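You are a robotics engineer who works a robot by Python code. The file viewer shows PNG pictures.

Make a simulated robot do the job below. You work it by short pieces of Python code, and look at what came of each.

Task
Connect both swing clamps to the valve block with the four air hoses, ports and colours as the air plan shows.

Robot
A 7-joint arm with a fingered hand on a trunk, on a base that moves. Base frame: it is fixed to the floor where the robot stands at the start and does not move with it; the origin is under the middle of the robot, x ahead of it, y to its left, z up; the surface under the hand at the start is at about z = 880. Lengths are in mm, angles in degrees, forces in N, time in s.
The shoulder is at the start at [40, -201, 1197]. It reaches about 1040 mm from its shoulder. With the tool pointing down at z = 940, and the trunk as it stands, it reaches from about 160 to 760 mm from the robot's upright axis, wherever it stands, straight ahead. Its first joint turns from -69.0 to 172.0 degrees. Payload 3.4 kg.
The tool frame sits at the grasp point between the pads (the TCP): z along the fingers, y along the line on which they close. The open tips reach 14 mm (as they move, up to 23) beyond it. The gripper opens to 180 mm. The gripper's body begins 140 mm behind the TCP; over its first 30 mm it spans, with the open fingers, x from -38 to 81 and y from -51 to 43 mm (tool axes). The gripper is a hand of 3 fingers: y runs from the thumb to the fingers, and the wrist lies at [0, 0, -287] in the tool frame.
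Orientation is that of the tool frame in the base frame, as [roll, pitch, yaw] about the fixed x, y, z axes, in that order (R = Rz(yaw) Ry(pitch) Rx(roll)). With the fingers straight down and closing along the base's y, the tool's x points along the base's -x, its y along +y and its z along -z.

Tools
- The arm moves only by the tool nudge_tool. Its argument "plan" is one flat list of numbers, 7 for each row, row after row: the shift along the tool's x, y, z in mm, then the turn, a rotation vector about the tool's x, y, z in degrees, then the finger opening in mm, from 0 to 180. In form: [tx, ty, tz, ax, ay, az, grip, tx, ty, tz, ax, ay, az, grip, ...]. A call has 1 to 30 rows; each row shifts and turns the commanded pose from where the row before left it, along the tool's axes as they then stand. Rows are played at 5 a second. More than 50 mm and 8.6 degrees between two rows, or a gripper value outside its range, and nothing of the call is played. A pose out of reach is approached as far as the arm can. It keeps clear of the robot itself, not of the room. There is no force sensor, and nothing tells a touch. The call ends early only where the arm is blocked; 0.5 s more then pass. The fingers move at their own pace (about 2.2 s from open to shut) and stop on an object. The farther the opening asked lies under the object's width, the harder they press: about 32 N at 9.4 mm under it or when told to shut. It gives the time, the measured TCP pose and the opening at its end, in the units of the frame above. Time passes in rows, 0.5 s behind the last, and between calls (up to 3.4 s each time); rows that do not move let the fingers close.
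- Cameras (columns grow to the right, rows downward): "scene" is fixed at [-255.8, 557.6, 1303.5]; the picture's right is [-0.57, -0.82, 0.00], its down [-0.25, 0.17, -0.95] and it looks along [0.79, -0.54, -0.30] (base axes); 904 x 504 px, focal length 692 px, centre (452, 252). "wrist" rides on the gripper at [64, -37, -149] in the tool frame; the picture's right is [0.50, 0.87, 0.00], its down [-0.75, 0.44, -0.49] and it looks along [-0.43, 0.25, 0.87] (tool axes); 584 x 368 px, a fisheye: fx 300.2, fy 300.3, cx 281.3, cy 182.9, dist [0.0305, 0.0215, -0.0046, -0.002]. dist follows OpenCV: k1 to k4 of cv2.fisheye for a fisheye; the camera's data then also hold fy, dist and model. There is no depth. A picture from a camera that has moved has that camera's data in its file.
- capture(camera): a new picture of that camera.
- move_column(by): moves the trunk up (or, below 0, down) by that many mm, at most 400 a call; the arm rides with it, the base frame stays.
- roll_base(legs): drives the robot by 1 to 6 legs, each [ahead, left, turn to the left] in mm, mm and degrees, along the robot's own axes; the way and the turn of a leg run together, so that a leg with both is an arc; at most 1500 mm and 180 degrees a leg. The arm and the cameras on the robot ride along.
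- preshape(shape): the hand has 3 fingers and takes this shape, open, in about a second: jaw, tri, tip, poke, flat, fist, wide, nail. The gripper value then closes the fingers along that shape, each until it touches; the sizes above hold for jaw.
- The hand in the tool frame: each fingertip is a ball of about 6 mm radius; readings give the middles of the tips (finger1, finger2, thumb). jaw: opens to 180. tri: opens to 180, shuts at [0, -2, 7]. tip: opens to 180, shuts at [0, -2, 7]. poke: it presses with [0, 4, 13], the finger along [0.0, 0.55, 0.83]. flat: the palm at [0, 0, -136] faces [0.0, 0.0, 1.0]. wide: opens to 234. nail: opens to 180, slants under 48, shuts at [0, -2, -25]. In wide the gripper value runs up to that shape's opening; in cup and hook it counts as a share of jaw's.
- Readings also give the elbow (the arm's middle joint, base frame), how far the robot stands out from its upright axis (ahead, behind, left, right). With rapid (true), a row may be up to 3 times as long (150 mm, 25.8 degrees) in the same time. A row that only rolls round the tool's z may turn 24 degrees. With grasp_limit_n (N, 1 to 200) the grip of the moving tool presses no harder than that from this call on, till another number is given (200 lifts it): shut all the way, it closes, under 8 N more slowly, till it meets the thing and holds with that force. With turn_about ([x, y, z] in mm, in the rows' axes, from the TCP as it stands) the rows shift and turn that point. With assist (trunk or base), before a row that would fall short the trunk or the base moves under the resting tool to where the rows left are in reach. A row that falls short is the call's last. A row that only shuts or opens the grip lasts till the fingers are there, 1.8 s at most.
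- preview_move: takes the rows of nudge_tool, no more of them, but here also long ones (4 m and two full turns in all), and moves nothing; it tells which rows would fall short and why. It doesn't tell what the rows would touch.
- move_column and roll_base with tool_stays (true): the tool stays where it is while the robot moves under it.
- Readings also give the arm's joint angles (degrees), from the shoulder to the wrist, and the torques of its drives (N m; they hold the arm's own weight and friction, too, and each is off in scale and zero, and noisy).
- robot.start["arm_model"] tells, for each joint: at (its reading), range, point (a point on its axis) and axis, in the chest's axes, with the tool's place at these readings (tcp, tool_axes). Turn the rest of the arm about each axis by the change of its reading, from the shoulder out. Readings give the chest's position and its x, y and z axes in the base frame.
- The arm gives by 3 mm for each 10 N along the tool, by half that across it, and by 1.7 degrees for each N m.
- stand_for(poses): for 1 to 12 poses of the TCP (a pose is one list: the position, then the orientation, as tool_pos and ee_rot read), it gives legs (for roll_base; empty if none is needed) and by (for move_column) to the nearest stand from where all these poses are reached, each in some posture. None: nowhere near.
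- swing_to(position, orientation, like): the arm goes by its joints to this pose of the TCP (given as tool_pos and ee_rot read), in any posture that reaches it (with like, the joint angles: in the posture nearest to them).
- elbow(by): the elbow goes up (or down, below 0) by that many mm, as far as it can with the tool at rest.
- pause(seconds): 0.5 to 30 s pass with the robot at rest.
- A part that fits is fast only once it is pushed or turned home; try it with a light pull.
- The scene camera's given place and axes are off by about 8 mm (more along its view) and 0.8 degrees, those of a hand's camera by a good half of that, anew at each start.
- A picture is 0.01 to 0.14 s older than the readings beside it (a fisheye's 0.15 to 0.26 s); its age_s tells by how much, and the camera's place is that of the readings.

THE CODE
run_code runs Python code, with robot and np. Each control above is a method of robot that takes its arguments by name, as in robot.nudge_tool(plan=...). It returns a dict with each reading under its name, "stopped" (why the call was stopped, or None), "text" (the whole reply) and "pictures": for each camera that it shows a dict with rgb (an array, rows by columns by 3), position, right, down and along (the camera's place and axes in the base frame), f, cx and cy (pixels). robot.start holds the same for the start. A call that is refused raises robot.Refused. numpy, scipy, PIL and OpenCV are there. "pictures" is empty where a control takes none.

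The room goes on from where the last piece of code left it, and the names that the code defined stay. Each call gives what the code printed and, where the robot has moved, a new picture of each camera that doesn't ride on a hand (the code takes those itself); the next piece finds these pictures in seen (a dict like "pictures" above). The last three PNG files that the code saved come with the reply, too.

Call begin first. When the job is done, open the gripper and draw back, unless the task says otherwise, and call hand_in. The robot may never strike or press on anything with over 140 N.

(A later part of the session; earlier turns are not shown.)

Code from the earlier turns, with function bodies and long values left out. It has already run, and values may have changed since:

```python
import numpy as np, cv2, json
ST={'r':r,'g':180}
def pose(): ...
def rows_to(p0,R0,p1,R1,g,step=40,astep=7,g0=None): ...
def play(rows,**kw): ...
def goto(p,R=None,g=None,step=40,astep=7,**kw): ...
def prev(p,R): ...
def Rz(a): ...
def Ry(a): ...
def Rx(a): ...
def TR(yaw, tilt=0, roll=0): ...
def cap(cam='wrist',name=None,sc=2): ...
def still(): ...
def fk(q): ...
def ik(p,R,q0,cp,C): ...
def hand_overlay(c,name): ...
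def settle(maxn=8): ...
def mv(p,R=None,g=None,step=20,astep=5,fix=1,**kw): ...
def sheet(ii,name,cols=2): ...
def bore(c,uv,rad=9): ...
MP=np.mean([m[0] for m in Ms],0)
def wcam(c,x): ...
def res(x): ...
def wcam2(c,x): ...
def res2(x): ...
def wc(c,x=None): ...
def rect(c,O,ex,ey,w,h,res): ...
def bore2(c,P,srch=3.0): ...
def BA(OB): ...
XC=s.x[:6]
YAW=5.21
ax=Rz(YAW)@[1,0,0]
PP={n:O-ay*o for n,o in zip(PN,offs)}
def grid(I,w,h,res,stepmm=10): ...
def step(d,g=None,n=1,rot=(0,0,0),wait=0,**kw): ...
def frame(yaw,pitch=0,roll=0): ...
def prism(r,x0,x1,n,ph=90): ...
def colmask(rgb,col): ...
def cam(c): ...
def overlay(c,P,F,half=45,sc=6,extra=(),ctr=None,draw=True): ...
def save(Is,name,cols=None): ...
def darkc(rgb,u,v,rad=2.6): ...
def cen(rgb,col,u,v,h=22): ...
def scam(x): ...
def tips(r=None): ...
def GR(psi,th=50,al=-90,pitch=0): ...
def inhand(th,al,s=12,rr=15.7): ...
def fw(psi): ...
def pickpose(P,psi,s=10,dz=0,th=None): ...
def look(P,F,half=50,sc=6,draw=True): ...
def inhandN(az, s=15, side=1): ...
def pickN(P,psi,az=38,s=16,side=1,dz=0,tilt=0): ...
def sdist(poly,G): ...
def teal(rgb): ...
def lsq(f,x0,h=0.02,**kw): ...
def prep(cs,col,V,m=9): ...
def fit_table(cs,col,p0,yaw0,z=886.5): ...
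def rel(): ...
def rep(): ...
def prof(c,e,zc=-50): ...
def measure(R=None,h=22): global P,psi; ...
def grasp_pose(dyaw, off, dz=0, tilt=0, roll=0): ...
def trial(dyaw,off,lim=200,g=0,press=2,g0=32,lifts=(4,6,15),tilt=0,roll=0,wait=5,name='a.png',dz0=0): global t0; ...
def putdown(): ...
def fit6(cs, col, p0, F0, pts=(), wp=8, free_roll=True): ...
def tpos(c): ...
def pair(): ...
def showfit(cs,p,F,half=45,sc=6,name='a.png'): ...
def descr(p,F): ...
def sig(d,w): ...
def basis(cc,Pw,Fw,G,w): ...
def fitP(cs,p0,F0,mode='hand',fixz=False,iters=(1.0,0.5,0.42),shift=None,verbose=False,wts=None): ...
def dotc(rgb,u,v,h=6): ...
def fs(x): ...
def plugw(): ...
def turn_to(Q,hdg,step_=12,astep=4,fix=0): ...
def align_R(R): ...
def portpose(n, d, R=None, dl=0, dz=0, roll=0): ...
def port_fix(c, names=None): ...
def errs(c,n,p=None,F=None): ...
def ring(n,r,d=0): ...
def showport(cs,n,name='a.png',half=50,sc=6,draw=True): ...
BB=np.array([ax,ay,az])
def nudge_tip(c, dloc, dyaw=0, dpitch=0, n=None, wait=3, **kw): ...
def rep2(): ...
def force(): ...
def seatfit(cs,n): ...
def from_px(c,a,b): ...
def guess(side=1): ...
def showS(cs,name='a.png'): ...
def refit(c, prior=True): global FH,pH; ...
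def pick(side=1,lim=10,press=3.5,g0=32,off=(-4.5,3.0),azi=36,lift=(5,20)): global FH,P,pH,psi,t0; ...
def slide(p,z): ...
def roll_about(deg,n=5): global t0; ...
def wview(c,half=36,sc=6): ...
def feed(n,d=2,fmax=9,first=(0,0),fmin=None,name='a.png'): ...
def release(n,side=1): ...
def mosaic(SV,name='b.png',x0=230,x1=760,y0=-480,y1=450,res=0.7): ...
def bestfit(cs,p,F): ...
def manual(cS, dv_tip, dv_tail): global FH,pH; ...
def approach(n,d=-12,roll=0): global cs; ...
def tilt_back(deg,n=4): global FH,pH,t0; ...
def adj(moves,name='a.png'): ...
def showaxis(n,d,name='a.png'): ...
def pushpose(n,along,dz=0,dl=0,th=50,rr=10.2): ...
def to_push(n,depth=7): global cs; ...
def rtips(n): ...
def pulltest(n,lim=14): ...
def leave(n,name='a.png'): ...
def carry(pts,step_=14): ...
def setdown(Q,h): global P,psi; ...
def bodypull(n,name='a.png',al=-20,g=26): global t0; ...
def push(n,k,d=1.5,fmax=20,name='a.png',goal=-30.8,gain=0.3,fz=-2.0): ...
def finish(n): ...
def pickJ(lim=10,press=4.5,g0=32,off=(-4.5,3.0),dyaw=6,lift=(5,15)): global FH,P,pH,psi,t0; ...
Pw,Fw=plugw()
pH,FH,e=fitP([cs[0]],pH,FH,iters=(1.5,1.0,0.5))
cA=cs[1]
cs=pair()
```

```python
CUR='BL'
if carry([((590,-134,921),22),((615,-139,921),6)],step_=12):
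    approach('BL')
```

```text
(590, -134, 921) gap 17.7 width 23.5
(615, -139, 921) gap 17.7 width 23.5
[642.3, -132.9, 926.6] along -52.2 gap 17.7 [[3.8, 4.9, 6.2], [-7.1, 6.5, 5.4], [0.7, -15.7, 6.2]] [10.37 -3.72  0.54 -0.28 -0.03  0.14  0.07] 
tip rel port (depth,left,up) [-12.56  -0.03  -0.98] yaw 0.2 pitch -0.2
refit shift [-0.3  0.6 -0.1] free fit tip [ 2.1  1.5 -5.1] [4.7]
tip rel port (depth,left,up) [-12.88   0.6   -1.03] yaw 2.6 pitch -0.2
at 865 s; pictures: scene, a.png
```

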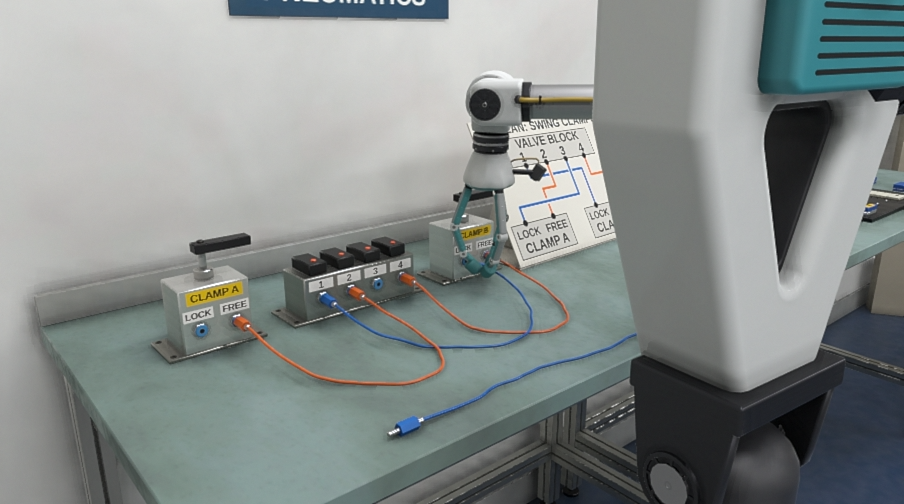

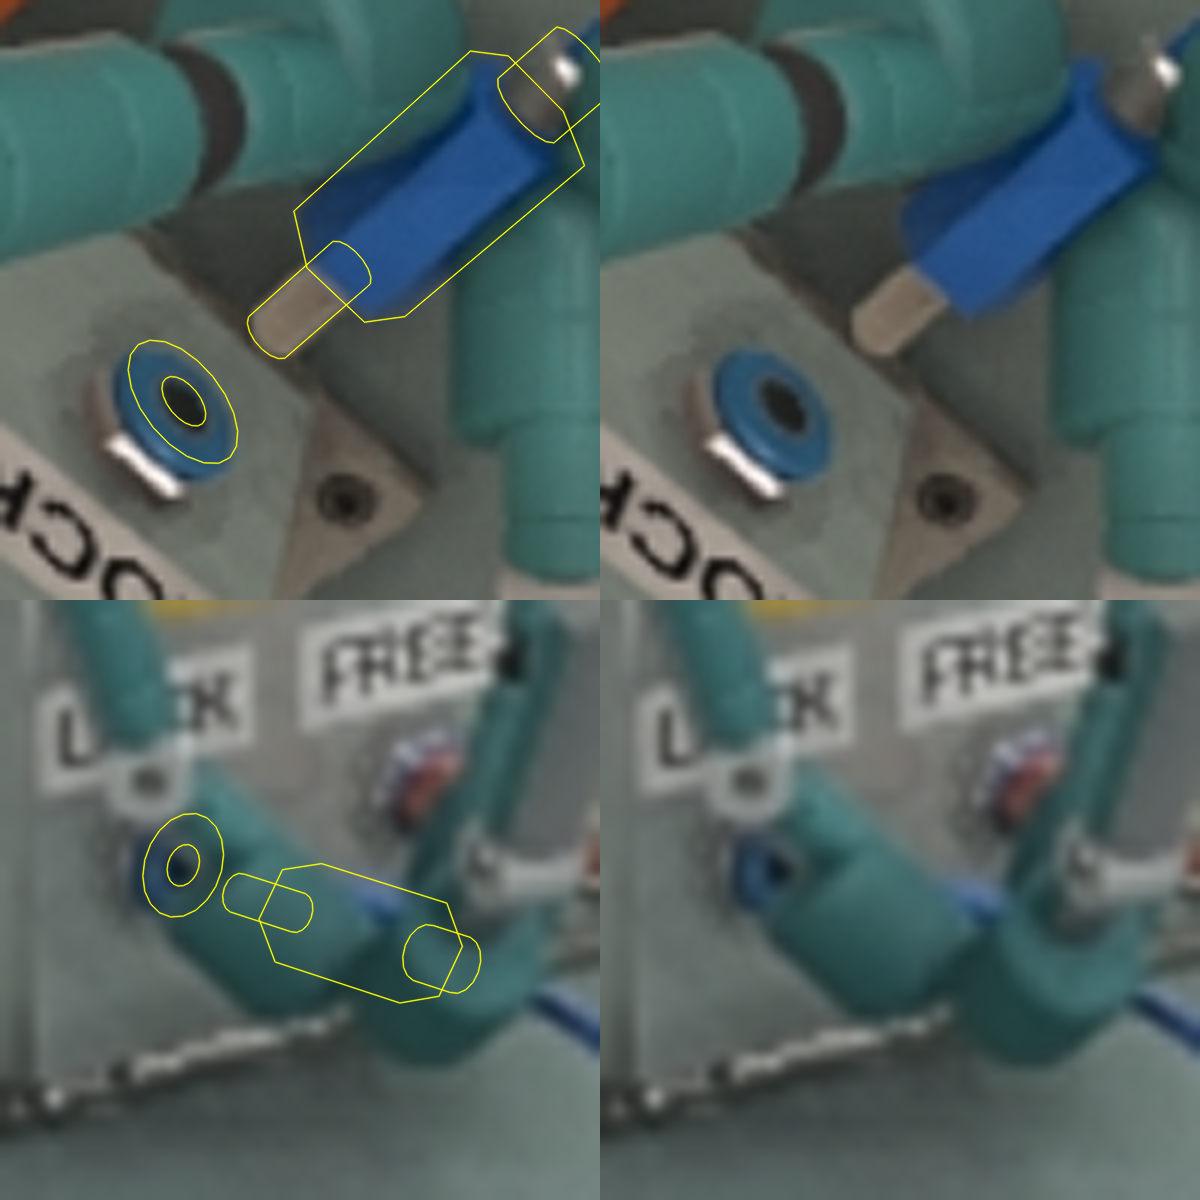

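```python
nudge_tip(cs[0],(8,-0.4,1.0),-2.0,wait=5);t0=np.array(ST['r']['joint torques']);rep2()
c=cap();errs(c,'BL')
feed(8,fmax=6.5)
```

```text
[650.6, -130.5, 926.8] along -43.7 gap 16.8 [[3.8, 4.9, 6.2], [-7.1, 6.5, 5.4], [-0.7, -15.6, 6.8]] [0. 0. 0. 0. 0. 0. 0.] 
tip rel port (depth,left,up) [-4.53  1.7  -1.19] yaw 0.7 pitch -0.2
along -41.4 F [-0.  -0.1  1. ] gap 16.8 [[3.8, 4.9, 6.2], [-7.1, 6.5, 5.4], [-0.7, -15.6, 6.8]] 
along -39.7 F [-0.3  0.6  1.3] gap 16.8 [[3.8, 4.9, 6.2], [-7.1, 6.5, 5.4], [-0.7, -15.6, 6.8]] 
along -38.8 F [4.2 0.8 1. ] gap 16.2 [[3.8, 4.9, 6.2], [-6.5, 4.7, 5.0], [0.1, -14.8, 6.3]] 
along -37.8 F [7.  1.4 0.5] gap 16.8 [[3.9, 5.1, 7.0], [-4.5, 6.8, 5.2], [0.1, -14.8, 6.3]]
at 870 s; pictures: scene, a.png
```

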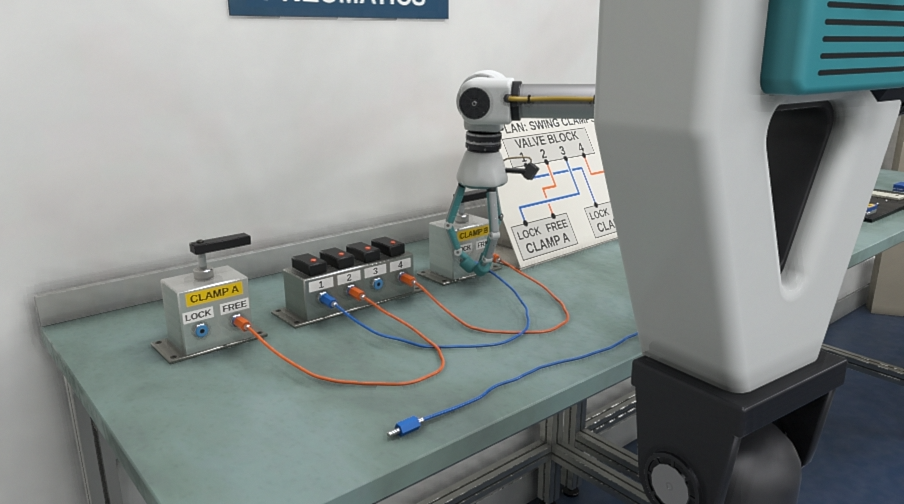

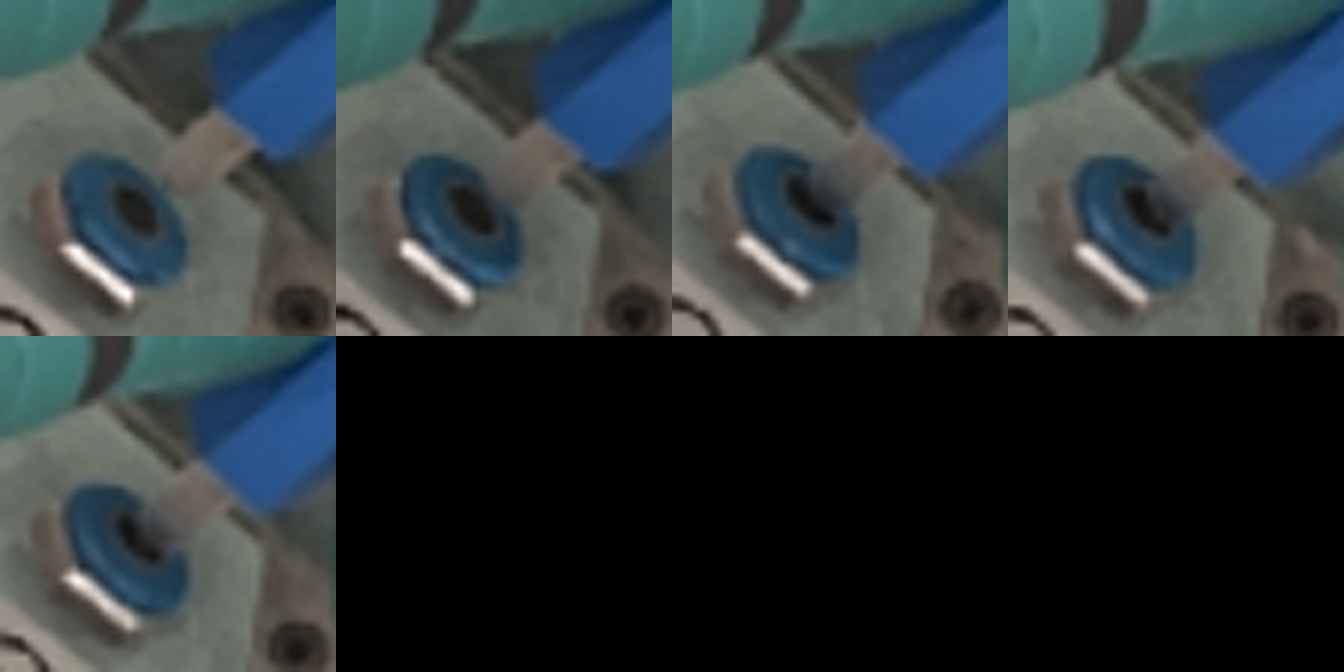

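```python
nudge_tip(cs[0],(-7,0,0),wait=4);rep2()
cs=pair();errs(cs[0],'BL');refit(cs[0]);e=errs(cs[0],'BL');showport(cs,'BL')
```

```text
[650.7, -130.4, 927.1] along -43.6 gap 15.4 [[2.7, 4.6, 6.4], [-7.1, 5.9, 5.1], [0.3, -15.6, 6.3]] [ 0.78 -0.22 -0.1   0.13  0.   -0.03 -0.1 ] 
tip rel port (depth,left,up) [-4.41  1.89 -0.14] yaw 0.7 pitch -0.2
refit shift [ 0.4 -2.2  0.2] free fit tip [  7.6   0.7 -14.8] [5.1]
tip rel port (depth,left,up) [-4.   -0.35 -0.21] yaw -2.8 pitch -0.4
at 872 s; pictures: scene, a.png
```

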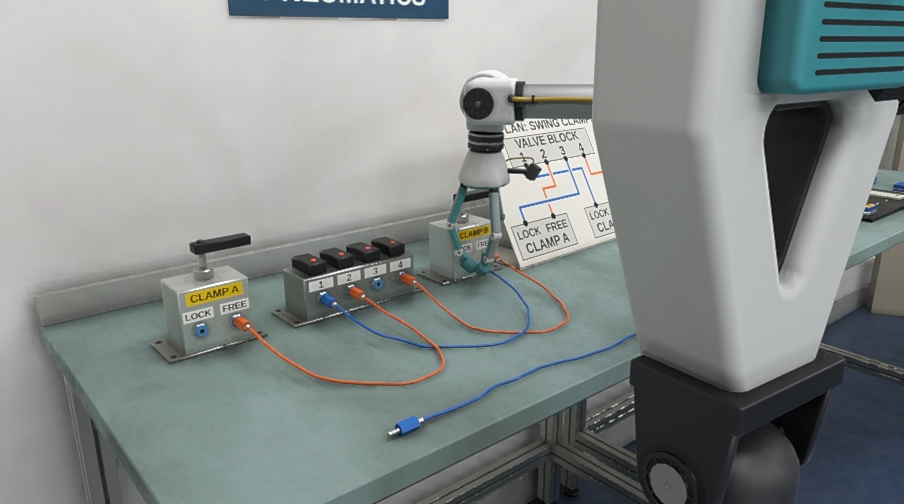

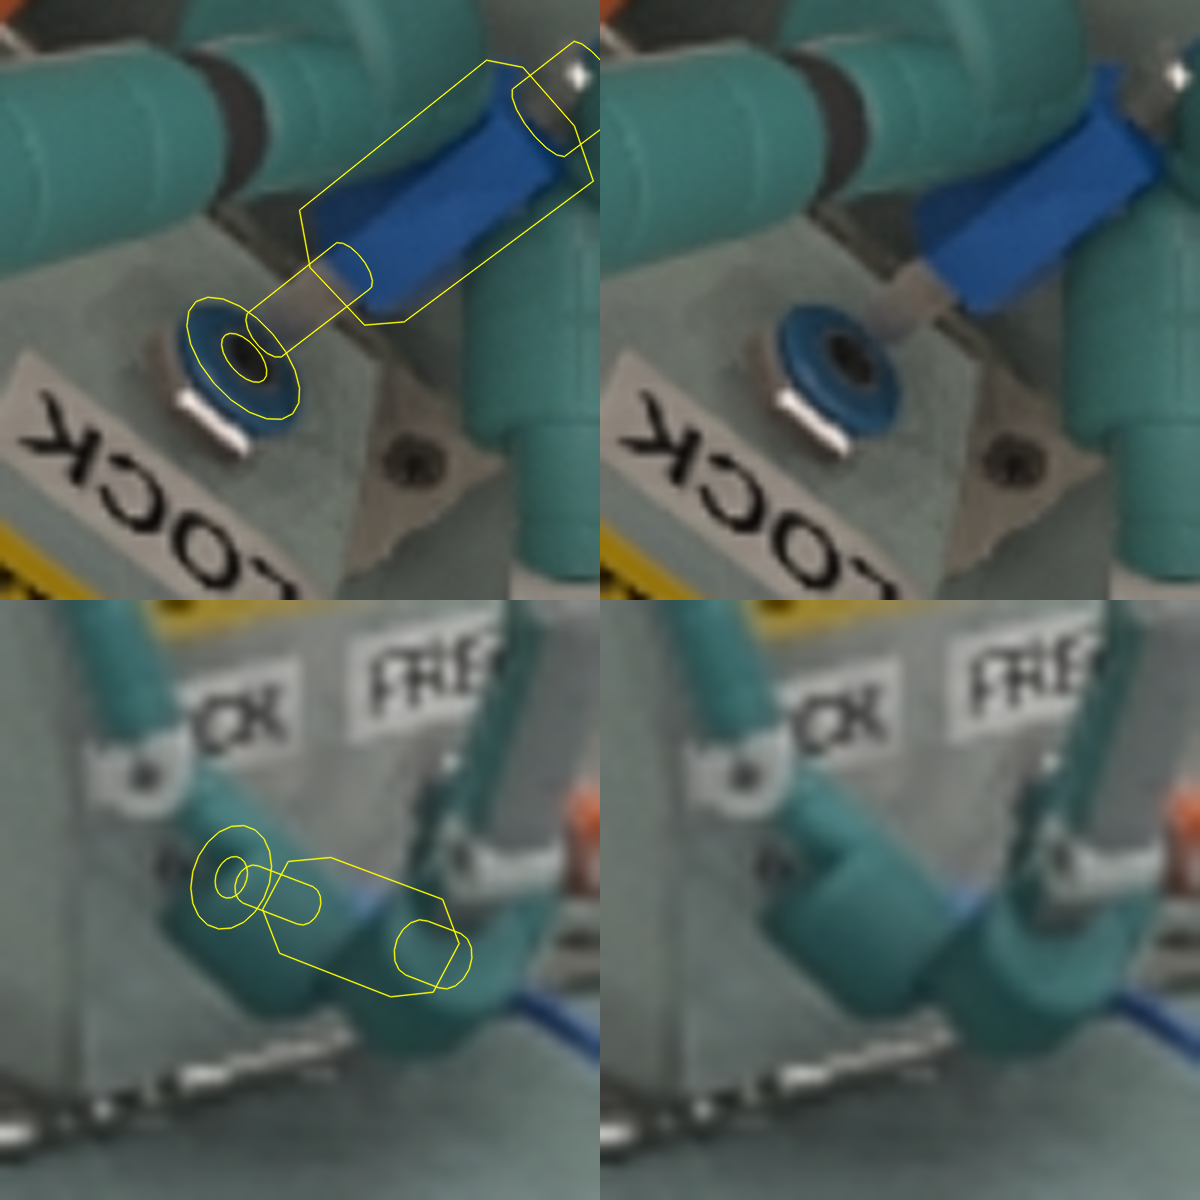

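```python
nudge_tip(cs[0],(-12,0,0),wait=3)
c=cap();refit(c);errs(c,'BL');cW=c
carry([((600,-134,921),20),((555,-122,921),50)],step_=12)
settle();cs=pair();refit(cs[0]);descr(pH,FH);showS(cs,'b.png')
```

```text
refit shift [-0.7  0.4 -0.1] free fit tip [ 2.4  1.8 -6.7] [4.2]
tip rel port (depth,left,up) [-15.52   0.23  -0.62] yaw -1.6 pitch -0.6
(600, -134, 921) gap 14.8 width 22.8
(555, -122, 921) gap 14.7 width 22.8
refit shift [-0.1  0.1 -0.1] free fit tip [  4.6   2.5 -10.3] [3.9]
in hand [-10.64  -8.     8.26] heading 49.8 pitch -0.3 roll 7.4 tips in plug [[-16.6, 8.0, -0.2], [-7.8, 12.4, 1.1], [-8.2, -10.3, 2.7]]
at 878 s; pictures: scene, b.png
```

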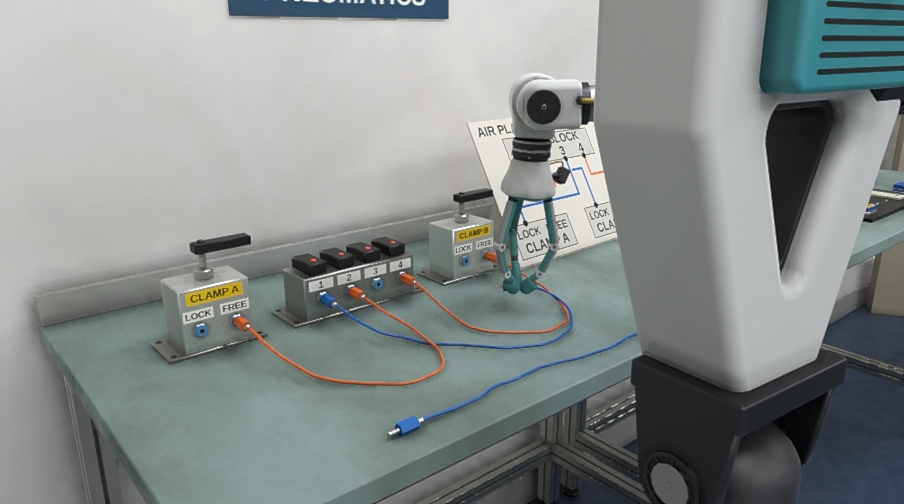

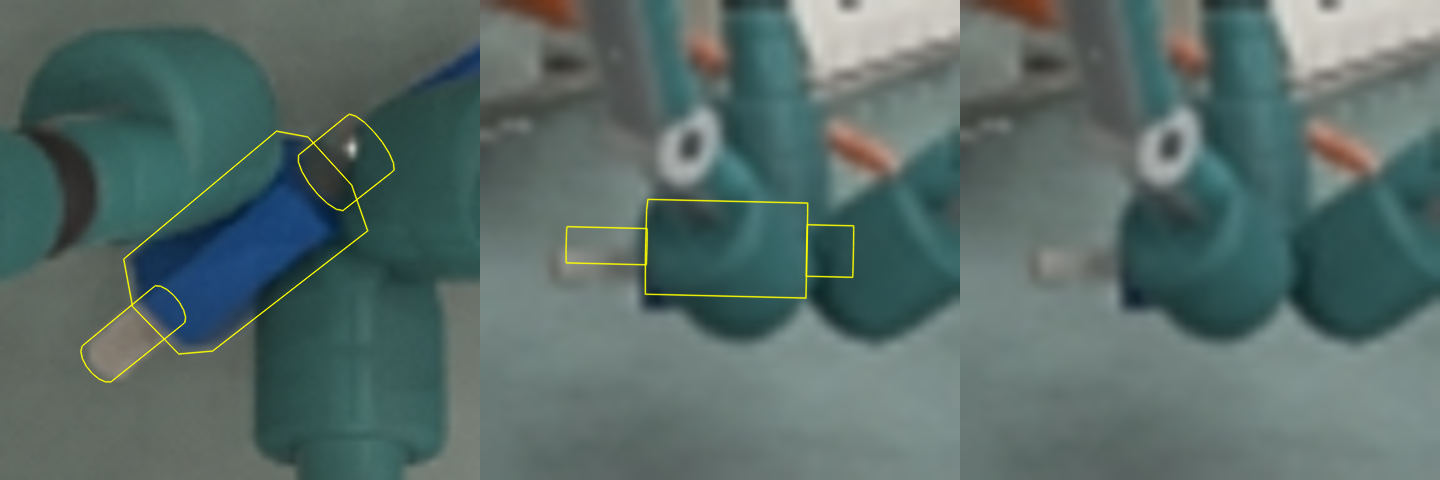

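```python
manual(cs[1],2.0,1.0);descr(pH,FH)
Pw,Fw=plugw();h0=np.degrees(np.arctan2(Fw[1,0],Fw[0,0]))
# level the hand again before setting down
Rl=TR(np.degrees(np.arctan2(-pose()[1][1,0],-pose()[1][0,0]))+(20-h0),0)
mv(np.array([585,-130,905])-Rl@pH,Rl,step=12,astep=4.5,fix=0)
setdown((590,-130),20)
```

```text
in hand [-12.56  -7.83  10.66] heading 50.4 pitch -2.2 roll 7.4 tips in plug [[-18.6, 7.6, 1.5], [-9.8, 12.0, 3.2], [-10.4, -10.7, 4.7]]
down at [ 590.02 -131.2   886.5 ] 19.78695563305181 0.131
at 885 s; pictures: scene, c.png
```

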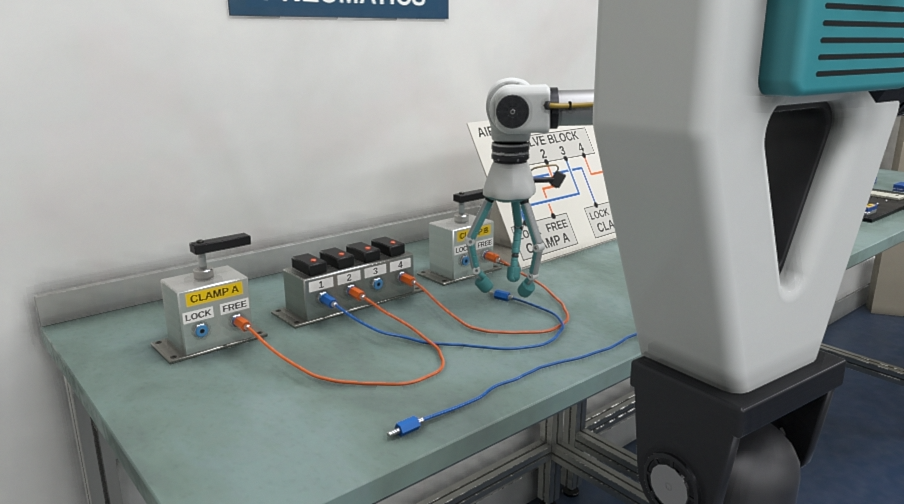

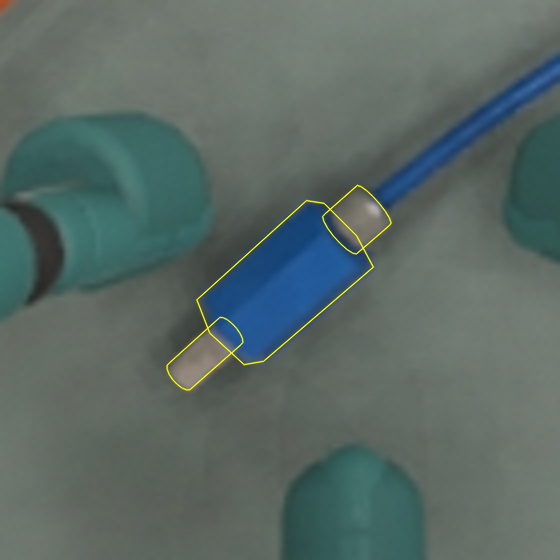

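```python
pickJ(press=5.0,dyaw=8,off=(-5,4))
carry([((575,-125,918),45)],step_=12)
settle();cs=pair();pH[2]=8;pH,FH,e=fitP([cs[0]],pH,FH,iters=(1.0,0.5))
camp=MP+XC[:3];d=(pH-camp);pH=camp+d*(8-camp[2])/d[2];refit(cs[0]);descr(pH,FH);showS(cs,'b.png')
```

```text
off by [-0.66 -0.17 -1.9 ] 0.3
plug [ 589.5  -131.03  886.5 ] 19.6 0.139
[585.3, -127.2, 894.6] gap 33.2 [[20.1, 11.1, 7.0], [-19.7, 10.8, 6.5], [0.1, -21.9, 7.0]] [[-24.3, 13.4, 1.0], [15.1, 18.6, 1.7], [0.1, -16.5, 1.1]] [-5.1 -1.1 -2.6 -1.5  0.3  0.4 -0.1]
[584.8, -129.4, 892.6] gap 21.4 [[9.5, 6.7, 6.9], [-8.3, 7.5, 4.8], [0.1, -15.8, 5.9]] [[-14.4, 8.6, -0.8], [3.1, 11.9, 1.3], [-2.0, -12.4, 0.2]] [-4.5 -0.7 -1.8 -0.4  0.5  0.4 -0. ]
[583.5, -127.2, 894.9] gap 20.2 [[9.7, 6.0, 6.5], [-9.4, 5.2, 5.7], [0.3, -17.3, 7.1]] [[-15.0, 10.4, 1.9], [4.0, 12.3, 2.7], [-2.4, -11.3, 1.2]] [ 0.3 -0.2  0.2 -0.2  0.   0.1 -0.1]
[584.1, -128.1, 910.5] gap 20.3 [[9.7, 6.0, 6.5], [-9.4, 5.2, 5.7], [0.3, -17.3, 7.1]] [[-14.8, 9.3, 17.5], [4.3, 11.3, 18.3], [-2.1, -12.4, 16.8]] [ 0.6 -0.6  0.8 -0.7  0.1 -0.  -0.1]
in hand [-6.96 -5.49 10.03] heading 14.0 pitch 1.5 roll 3.1 tips in plug [[-18.8, 7.3, 3.6], [-0.1, 11.2, 3.8], [-4.1, -13.0, 3.7]]
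pinch width 24.5
(575, -125, 918) gap 21.8 width 24.5
refit shift [-0.  -0.1  0. ] free fit tip [ 0.9  0.7 -2.9] [5.0]
in hand [-6.39 -5.29  8.  ] heading 43.8 pitch 0.9 roll 3.5 tips in plug [[-17.6, 8.2, 1.8], [1.2, 12.0, 2.5], [-3.4, -12.0, 2.7]]
at 898 s; pictures: scene, a.png, b.png
```

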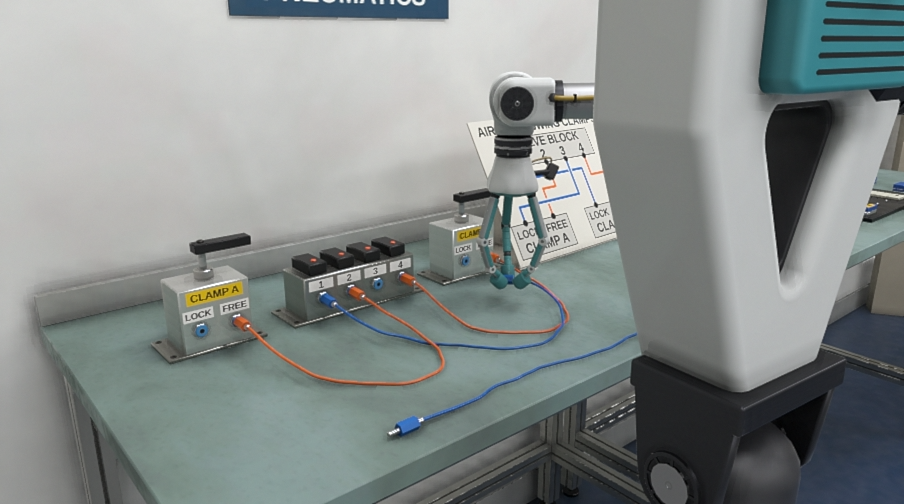

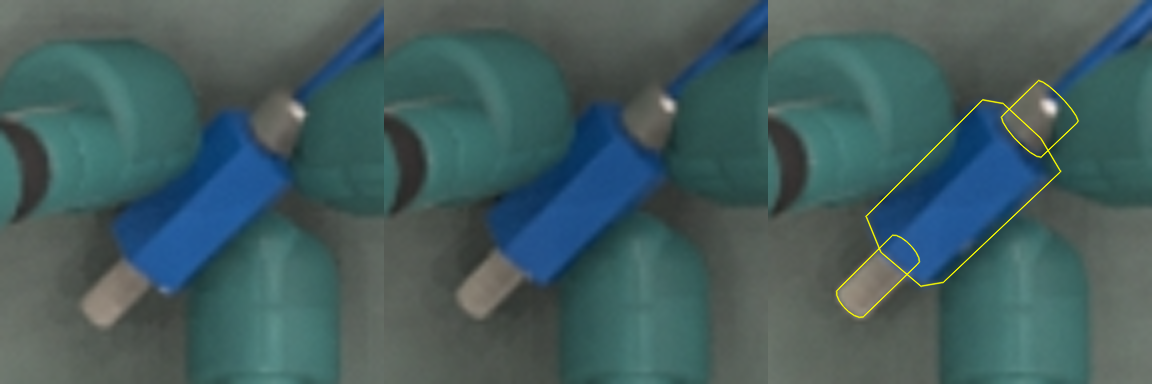

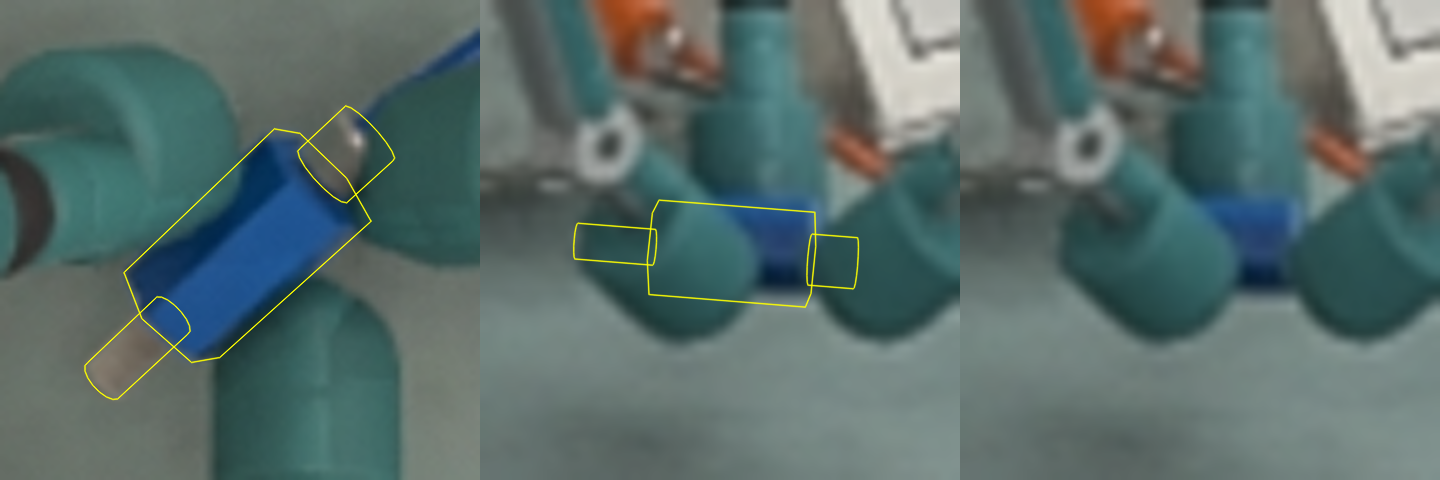

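```python
manual(cs[1],-0.5,-1.5);cA=cs[1]
carry([((560,-120,918),70)],step_=12)
settle();cs=pair();refit(cs[0]);descr(pH,FH);showS(cs,'b.png')
```

```text
(560, -120, 918) gap 21.8 width 25.3
refit shift [-0.3  0.2 -0. ] free fit tip [ 1.6  1.5 -5.1] [5.0]
in hand [-5.65 -5.41  6.3 ] heading 69.7 pitch -1.2 roll 3.8 tips in plug [[-16.9, 8.5, -0.5], [2.4, 12.9, -0.3], [-2.9, -11.8, 0.9]]
at 901 s; pictures: scene, b.png
```

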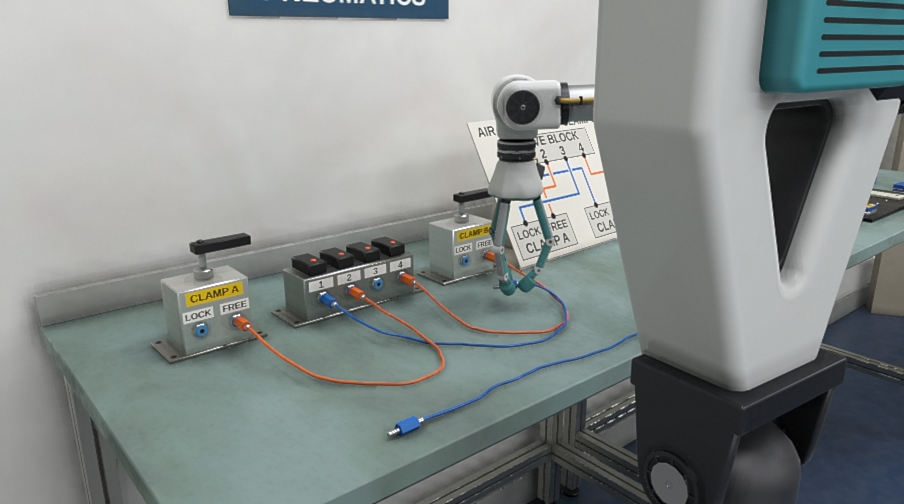

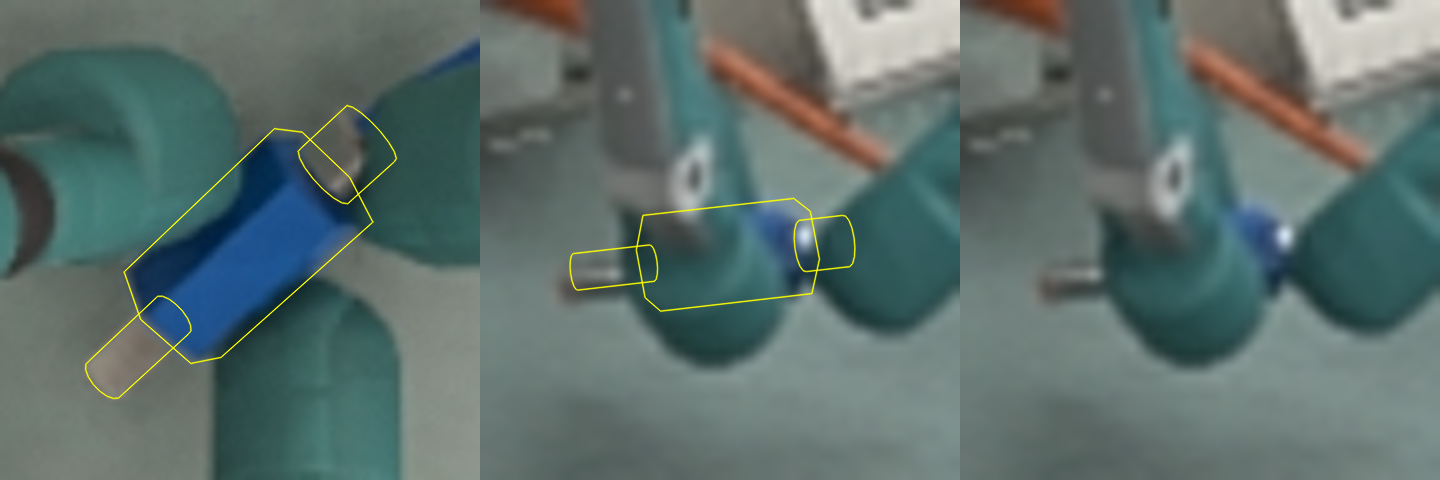

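```python
manual(cs[1],1.3,0.1);descr(pH,FH)
if carry([((585,-132,921),35),((615,-139,921),6)],step_=12):
    approach('BL')
```

```text
in hand [-6.73 -5.38  7.27] heading 70.3 pitch -3.4 roll 3.9 tips in plug [[-17.9, 8.4, -0.2], [1.4, 12.7, 0.7], [-4.1, -12.0, 1.7]]
(585, -132, 921) gap 21.6 width 25.3
(615, -139, 921) gap 21.2 width 24.4
off by [-0.57 -1.38 -0.13] 0.2
[648.2, -131.7, 925.7] along -46.2 gap 20.9 [[8.8, 5.7, 5.9], [-11.2, 6.5, 5.9], [0.2, -15.1, 5.3]] [ 1.83 -0.78  0.1  -0.4   0.02  0.12 -0.01] 
tip rel port (depth,left,up) [-12.45   0.17  -0.34] yaw -0.2 pitch 0.2
refit shift [-0.8  0.4 -0.1] free fit tip [ 1.9  1.8 -5.9] [5.0]
tip rel port (depth,left,up) [-13.29   0.56  -0.42] yaw 1.3 pitch 0.1
at 910 s; pictures: scene, a.png
```

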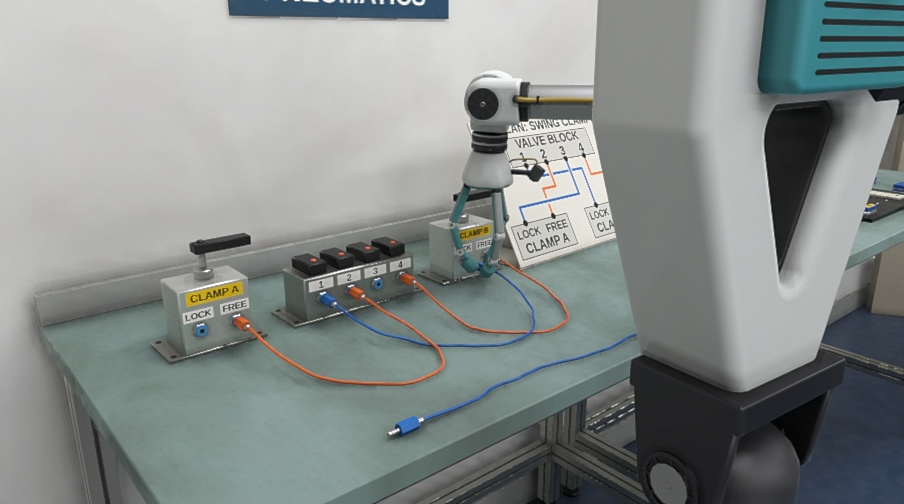

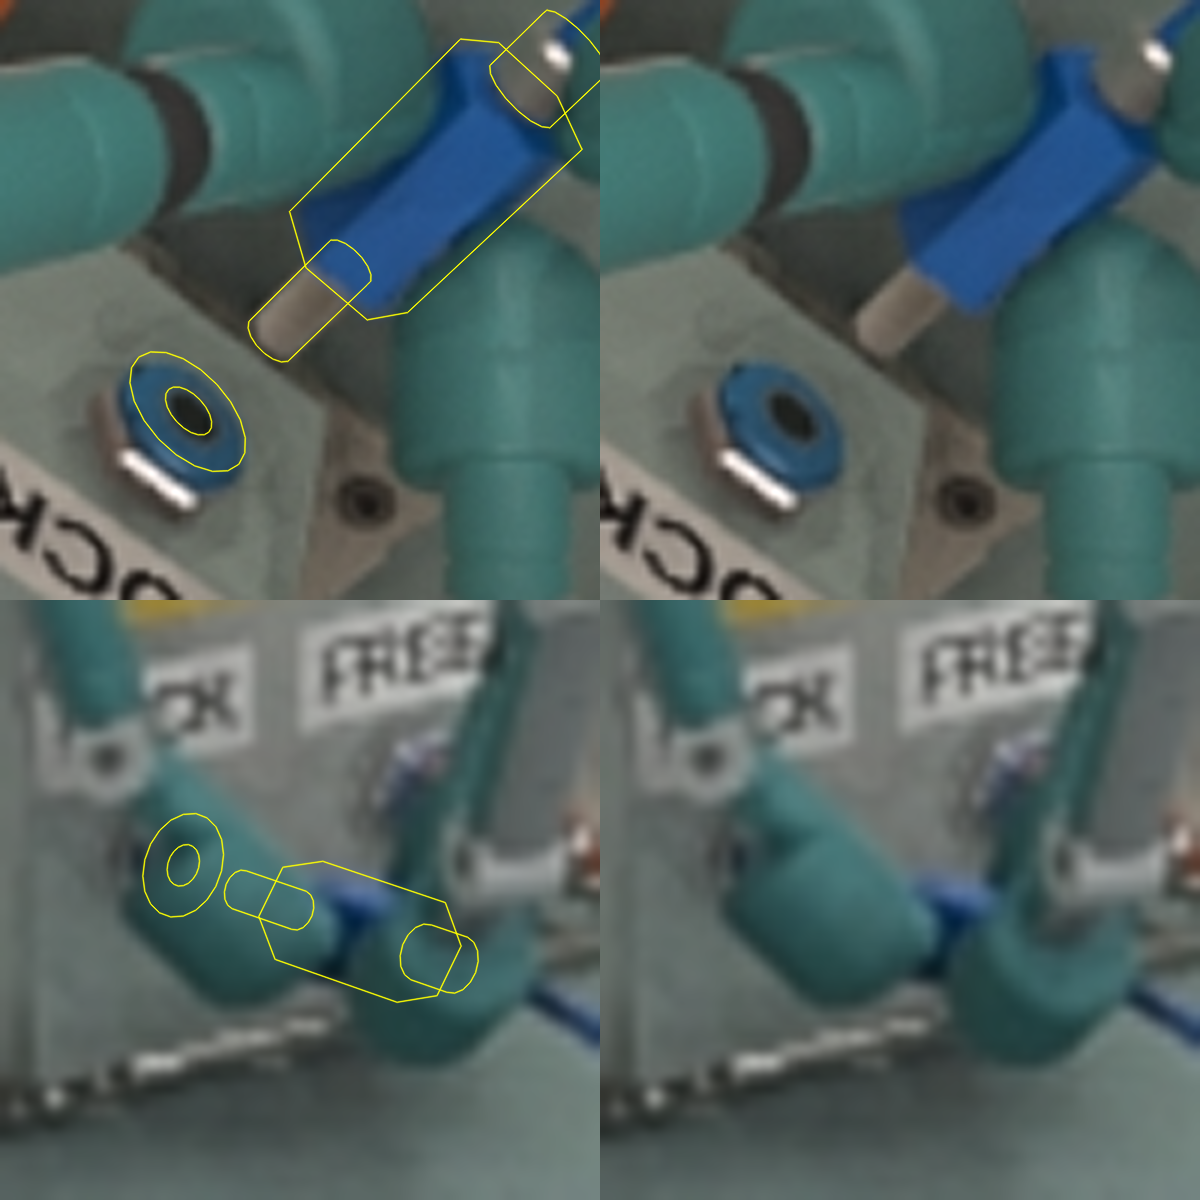

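```python
nudge_tip(cs[0],(8.5,-0.3,1.6),-1.0,wait=5);t0=np.array(ST['r']['joint torques']);rep2()
c=cap();errs(c,'BL')
def creep(n,k,d=1.2,fmax=2.5,name='a.png'):
    A=[]
    for i in range(k):
        nudge_tip(cs[0],(d,0,0),wait=2);F_=force();c=cap();print('F',F_,end=' ');e=errs(c,n)
        A.append(overlay(c,PP[n]-ax*3,np.eye(3),half=18,sc=10,draw=False))
        if np.linalg.norm(F_)>fmax or e[0]>3: break
    save(A[-8:],name,4)
creep('BL',8)
```

```text
[655.3, -132.4, 928.7] along -39.2 gap 20.4 [[10.2, 5.5, 6.2], [-9.8, 6.3, 6.6], [0.2, -15.1, 5.3]] [0. 0. 0. 0. 0. 0. 0.] 
tip rel port (depth,left,up) [-5.99 -0.61  0.89] yaw 0.7 pitch -0.1
F [-0.5  0.3  0.7] tip rel port (depth,left,up) [-3.28 -0.7   0.79] yaw 0.7 pitch -0.1
F [-0.   0.5  0.5] tip rel port (depth,left,up) [-3.23 -1.25  1.09] yaw 0.7 pitch -0.1
F [-0.2  0.2  0.4] tip rel port (depth,left,up) [-1.43 -0.77  2.24] yaw 0.7 pitch -0.1
F [0.1 1.4 1.4] tip rel port (depth,left,up) [ 0.3  -0.52  2.44] yaw 0.7 pitch -0.1
F [ 1.4  0.8 -0.5] tip rel port (depth,left,up) [1.4  0.73 2.66] yaw 0.7 pitch -0.0
F [1.9 1.  0.1] tip rel port (depth,left,up) [1.61 0.66 2.19] yaw 0.7 pitch -0.1
F [ 3.6  1.3 -0.3] tip rel port (depth,left,up) [3.02 0.48 1.69] yaw 0.7 pitch -0.2
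at 918 s; pictures: scene, a.png
```

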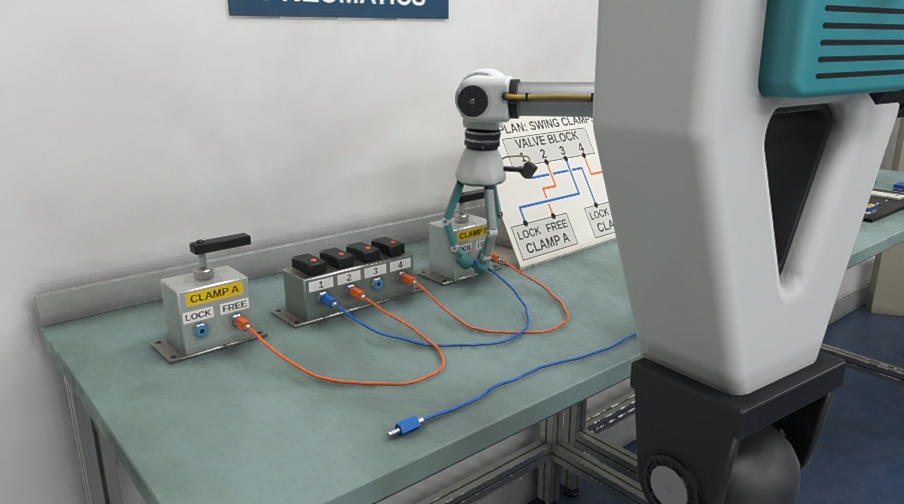

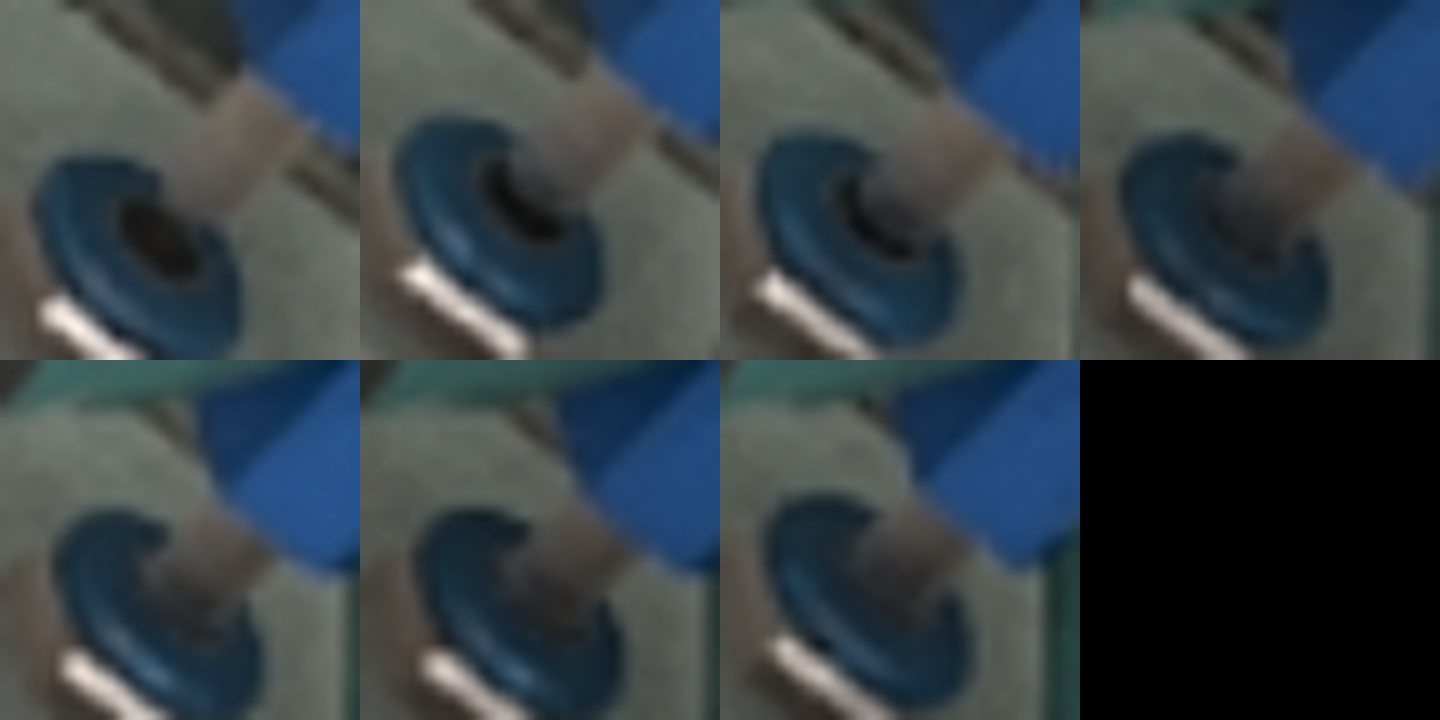

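```python
feed(4,d=1.8,fmax=6.5,first=(-0.4,-0.3))
c=cap();errs(c,'BL')
```

```text
along -27.4 F [ 3.2  1.2 -0.1] gap 20.2 [[9.8, 5.6, 6.8], [-9.1, 3.9, 6.0], [0.2, -15.1, 5.3]] 
along -27.4 F [4.  1.3 1. ] gap 20.2 [[9.8, 5.6, 6.8], [-8.8, 4.6, 6.1], [0.2, -15.1, 5.3]] 
along -25.1 F [5.8 1.5 0.8] gap 20.2 [[9.8, 5.6, 6.8], [-8.8, 4.6, 6.1], [0.2, -15.1, 5.3]] 
along -24.7 F [ 7.1  1.5 -0. ] gap 20.2 [[9.8, 5.6, 6.8], [-8.8, 4.6, 6.1], [0.2, -15.1, 5.3]] 
tip rel port (depth,left,up) [7.92 0.13 1.22] yaw 0.6 pitch -0.3
at 921 s; pictures: scene, a.png
```

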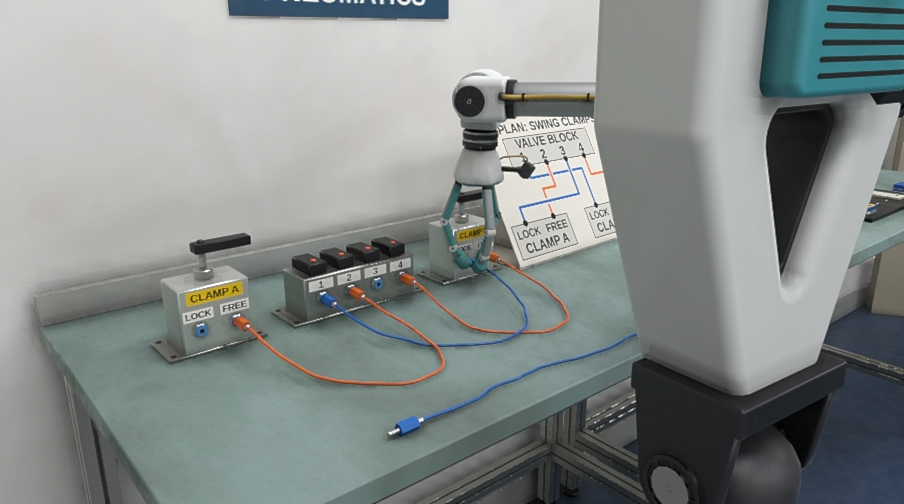

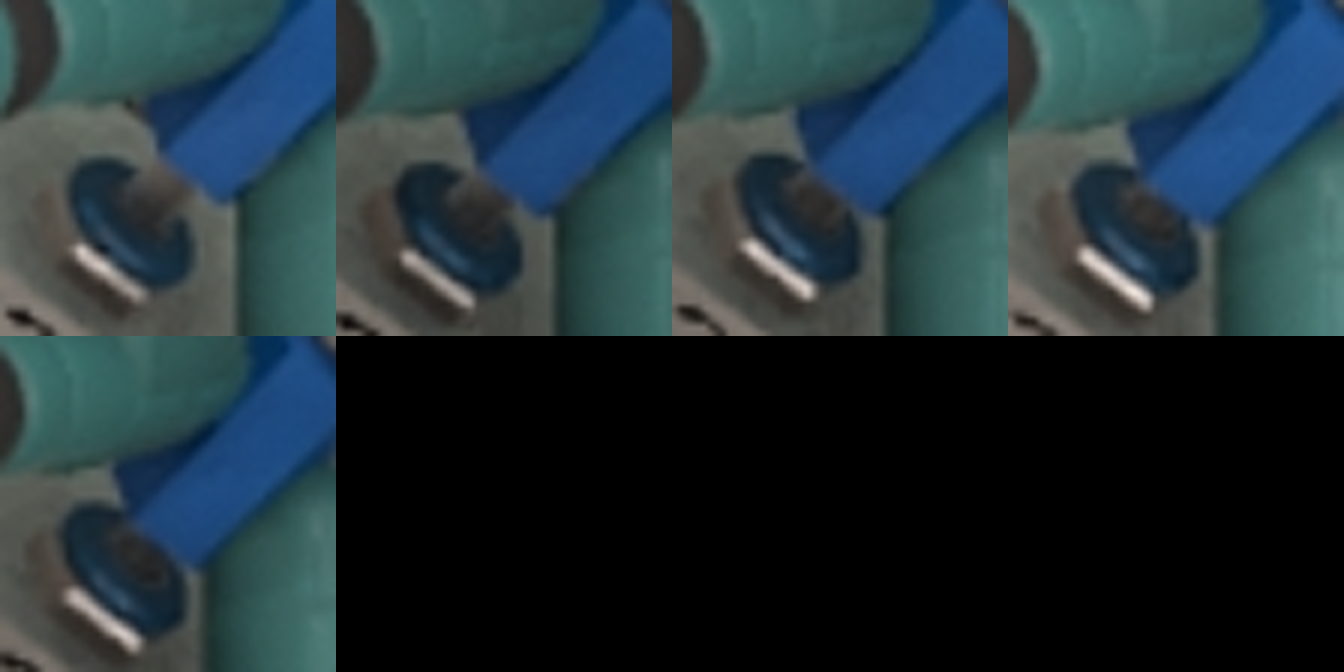

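```python
def unload():
    for i in range(4):
        F_=force()
        if abs(F_[0])<1.0 and abs(F_[1])<1.0: break
        nudge_tip(cs[0],(-min(2.5,F_[0]*0.6),np.clip(-.3*F_[1],-.7,.7),0),wait=2);print('unload',force())
def release(n,g=24,name='b.png'):
    step((0,0,0),g=g,wait=2);rep2();print('open',force())
    R=pose()[1]
    step(BB.T@[-4,0,0]-R[:,2]*16,n=3,wait=1)
    step(BB.T@[-40,0,0]-R[:,2]*35,n=4);settle()
    step((0,0,0),g=60,grasp_limit_n=200)
    c=cap();cS=cap('scene');p=PP[n]-13*ax;F=frame(YAW)
    save([overlay(c,p,F,half=40,sc=6,draw=False),overlay(cS,p,F,half=20,sc=12,draw=False)],name)
unload();release('BL',27)
```

```text
unload [ 5.6  1.2 -0.4]
unload [ 0.4 -0.4 -0.5]
[668.0, -132.2, 930.1] along -26.5 gap 24.1 [[12.6, 8.4, 5.8], [-13.1, 5.7, 6.4], [0.4, -17.7, 5.5]] [-0.23 -0.98 -0.61  0.17  0.13 -0.09 -0.01] 
open [-0.4  0.3 -0.5]
at 929 s; pictures: scene, b.png
```

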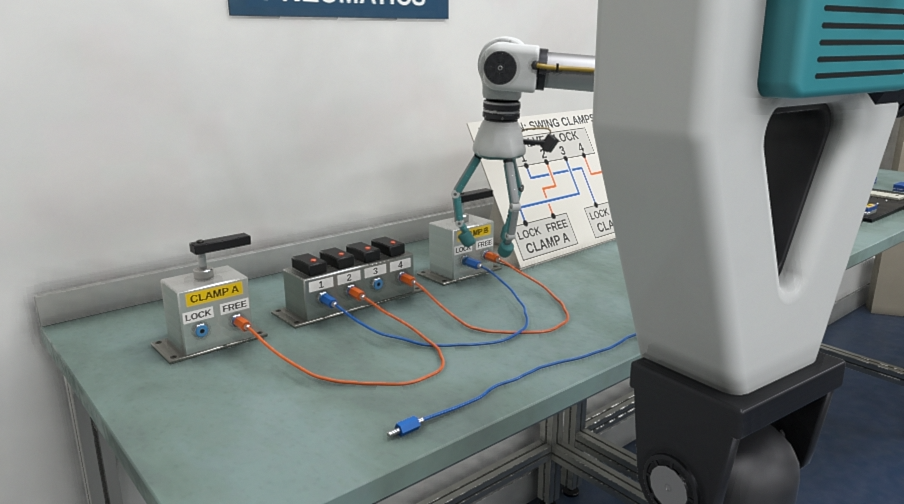

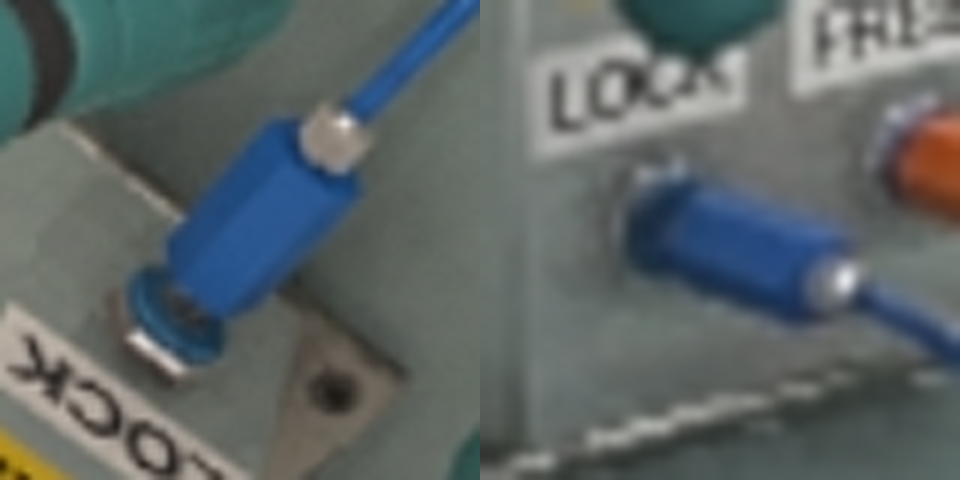

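```python
to_push('BL',7)
```

```text
[650.8, -136.5, 944.7] along -44.1 gap 23.4 [[14.8, 7.8, 6.5], [-14.8, 8.5, 7.2], [-0.1, -17.2, 5.3]] [-10.54   4.34  -0.57   2.49  -0.04   0.15  -0.04] 
[45.4, 62.9, -71.8, 118.1, 14.3, -52.8, 10.2]
at 936 s; pictures: scene, a.png
```

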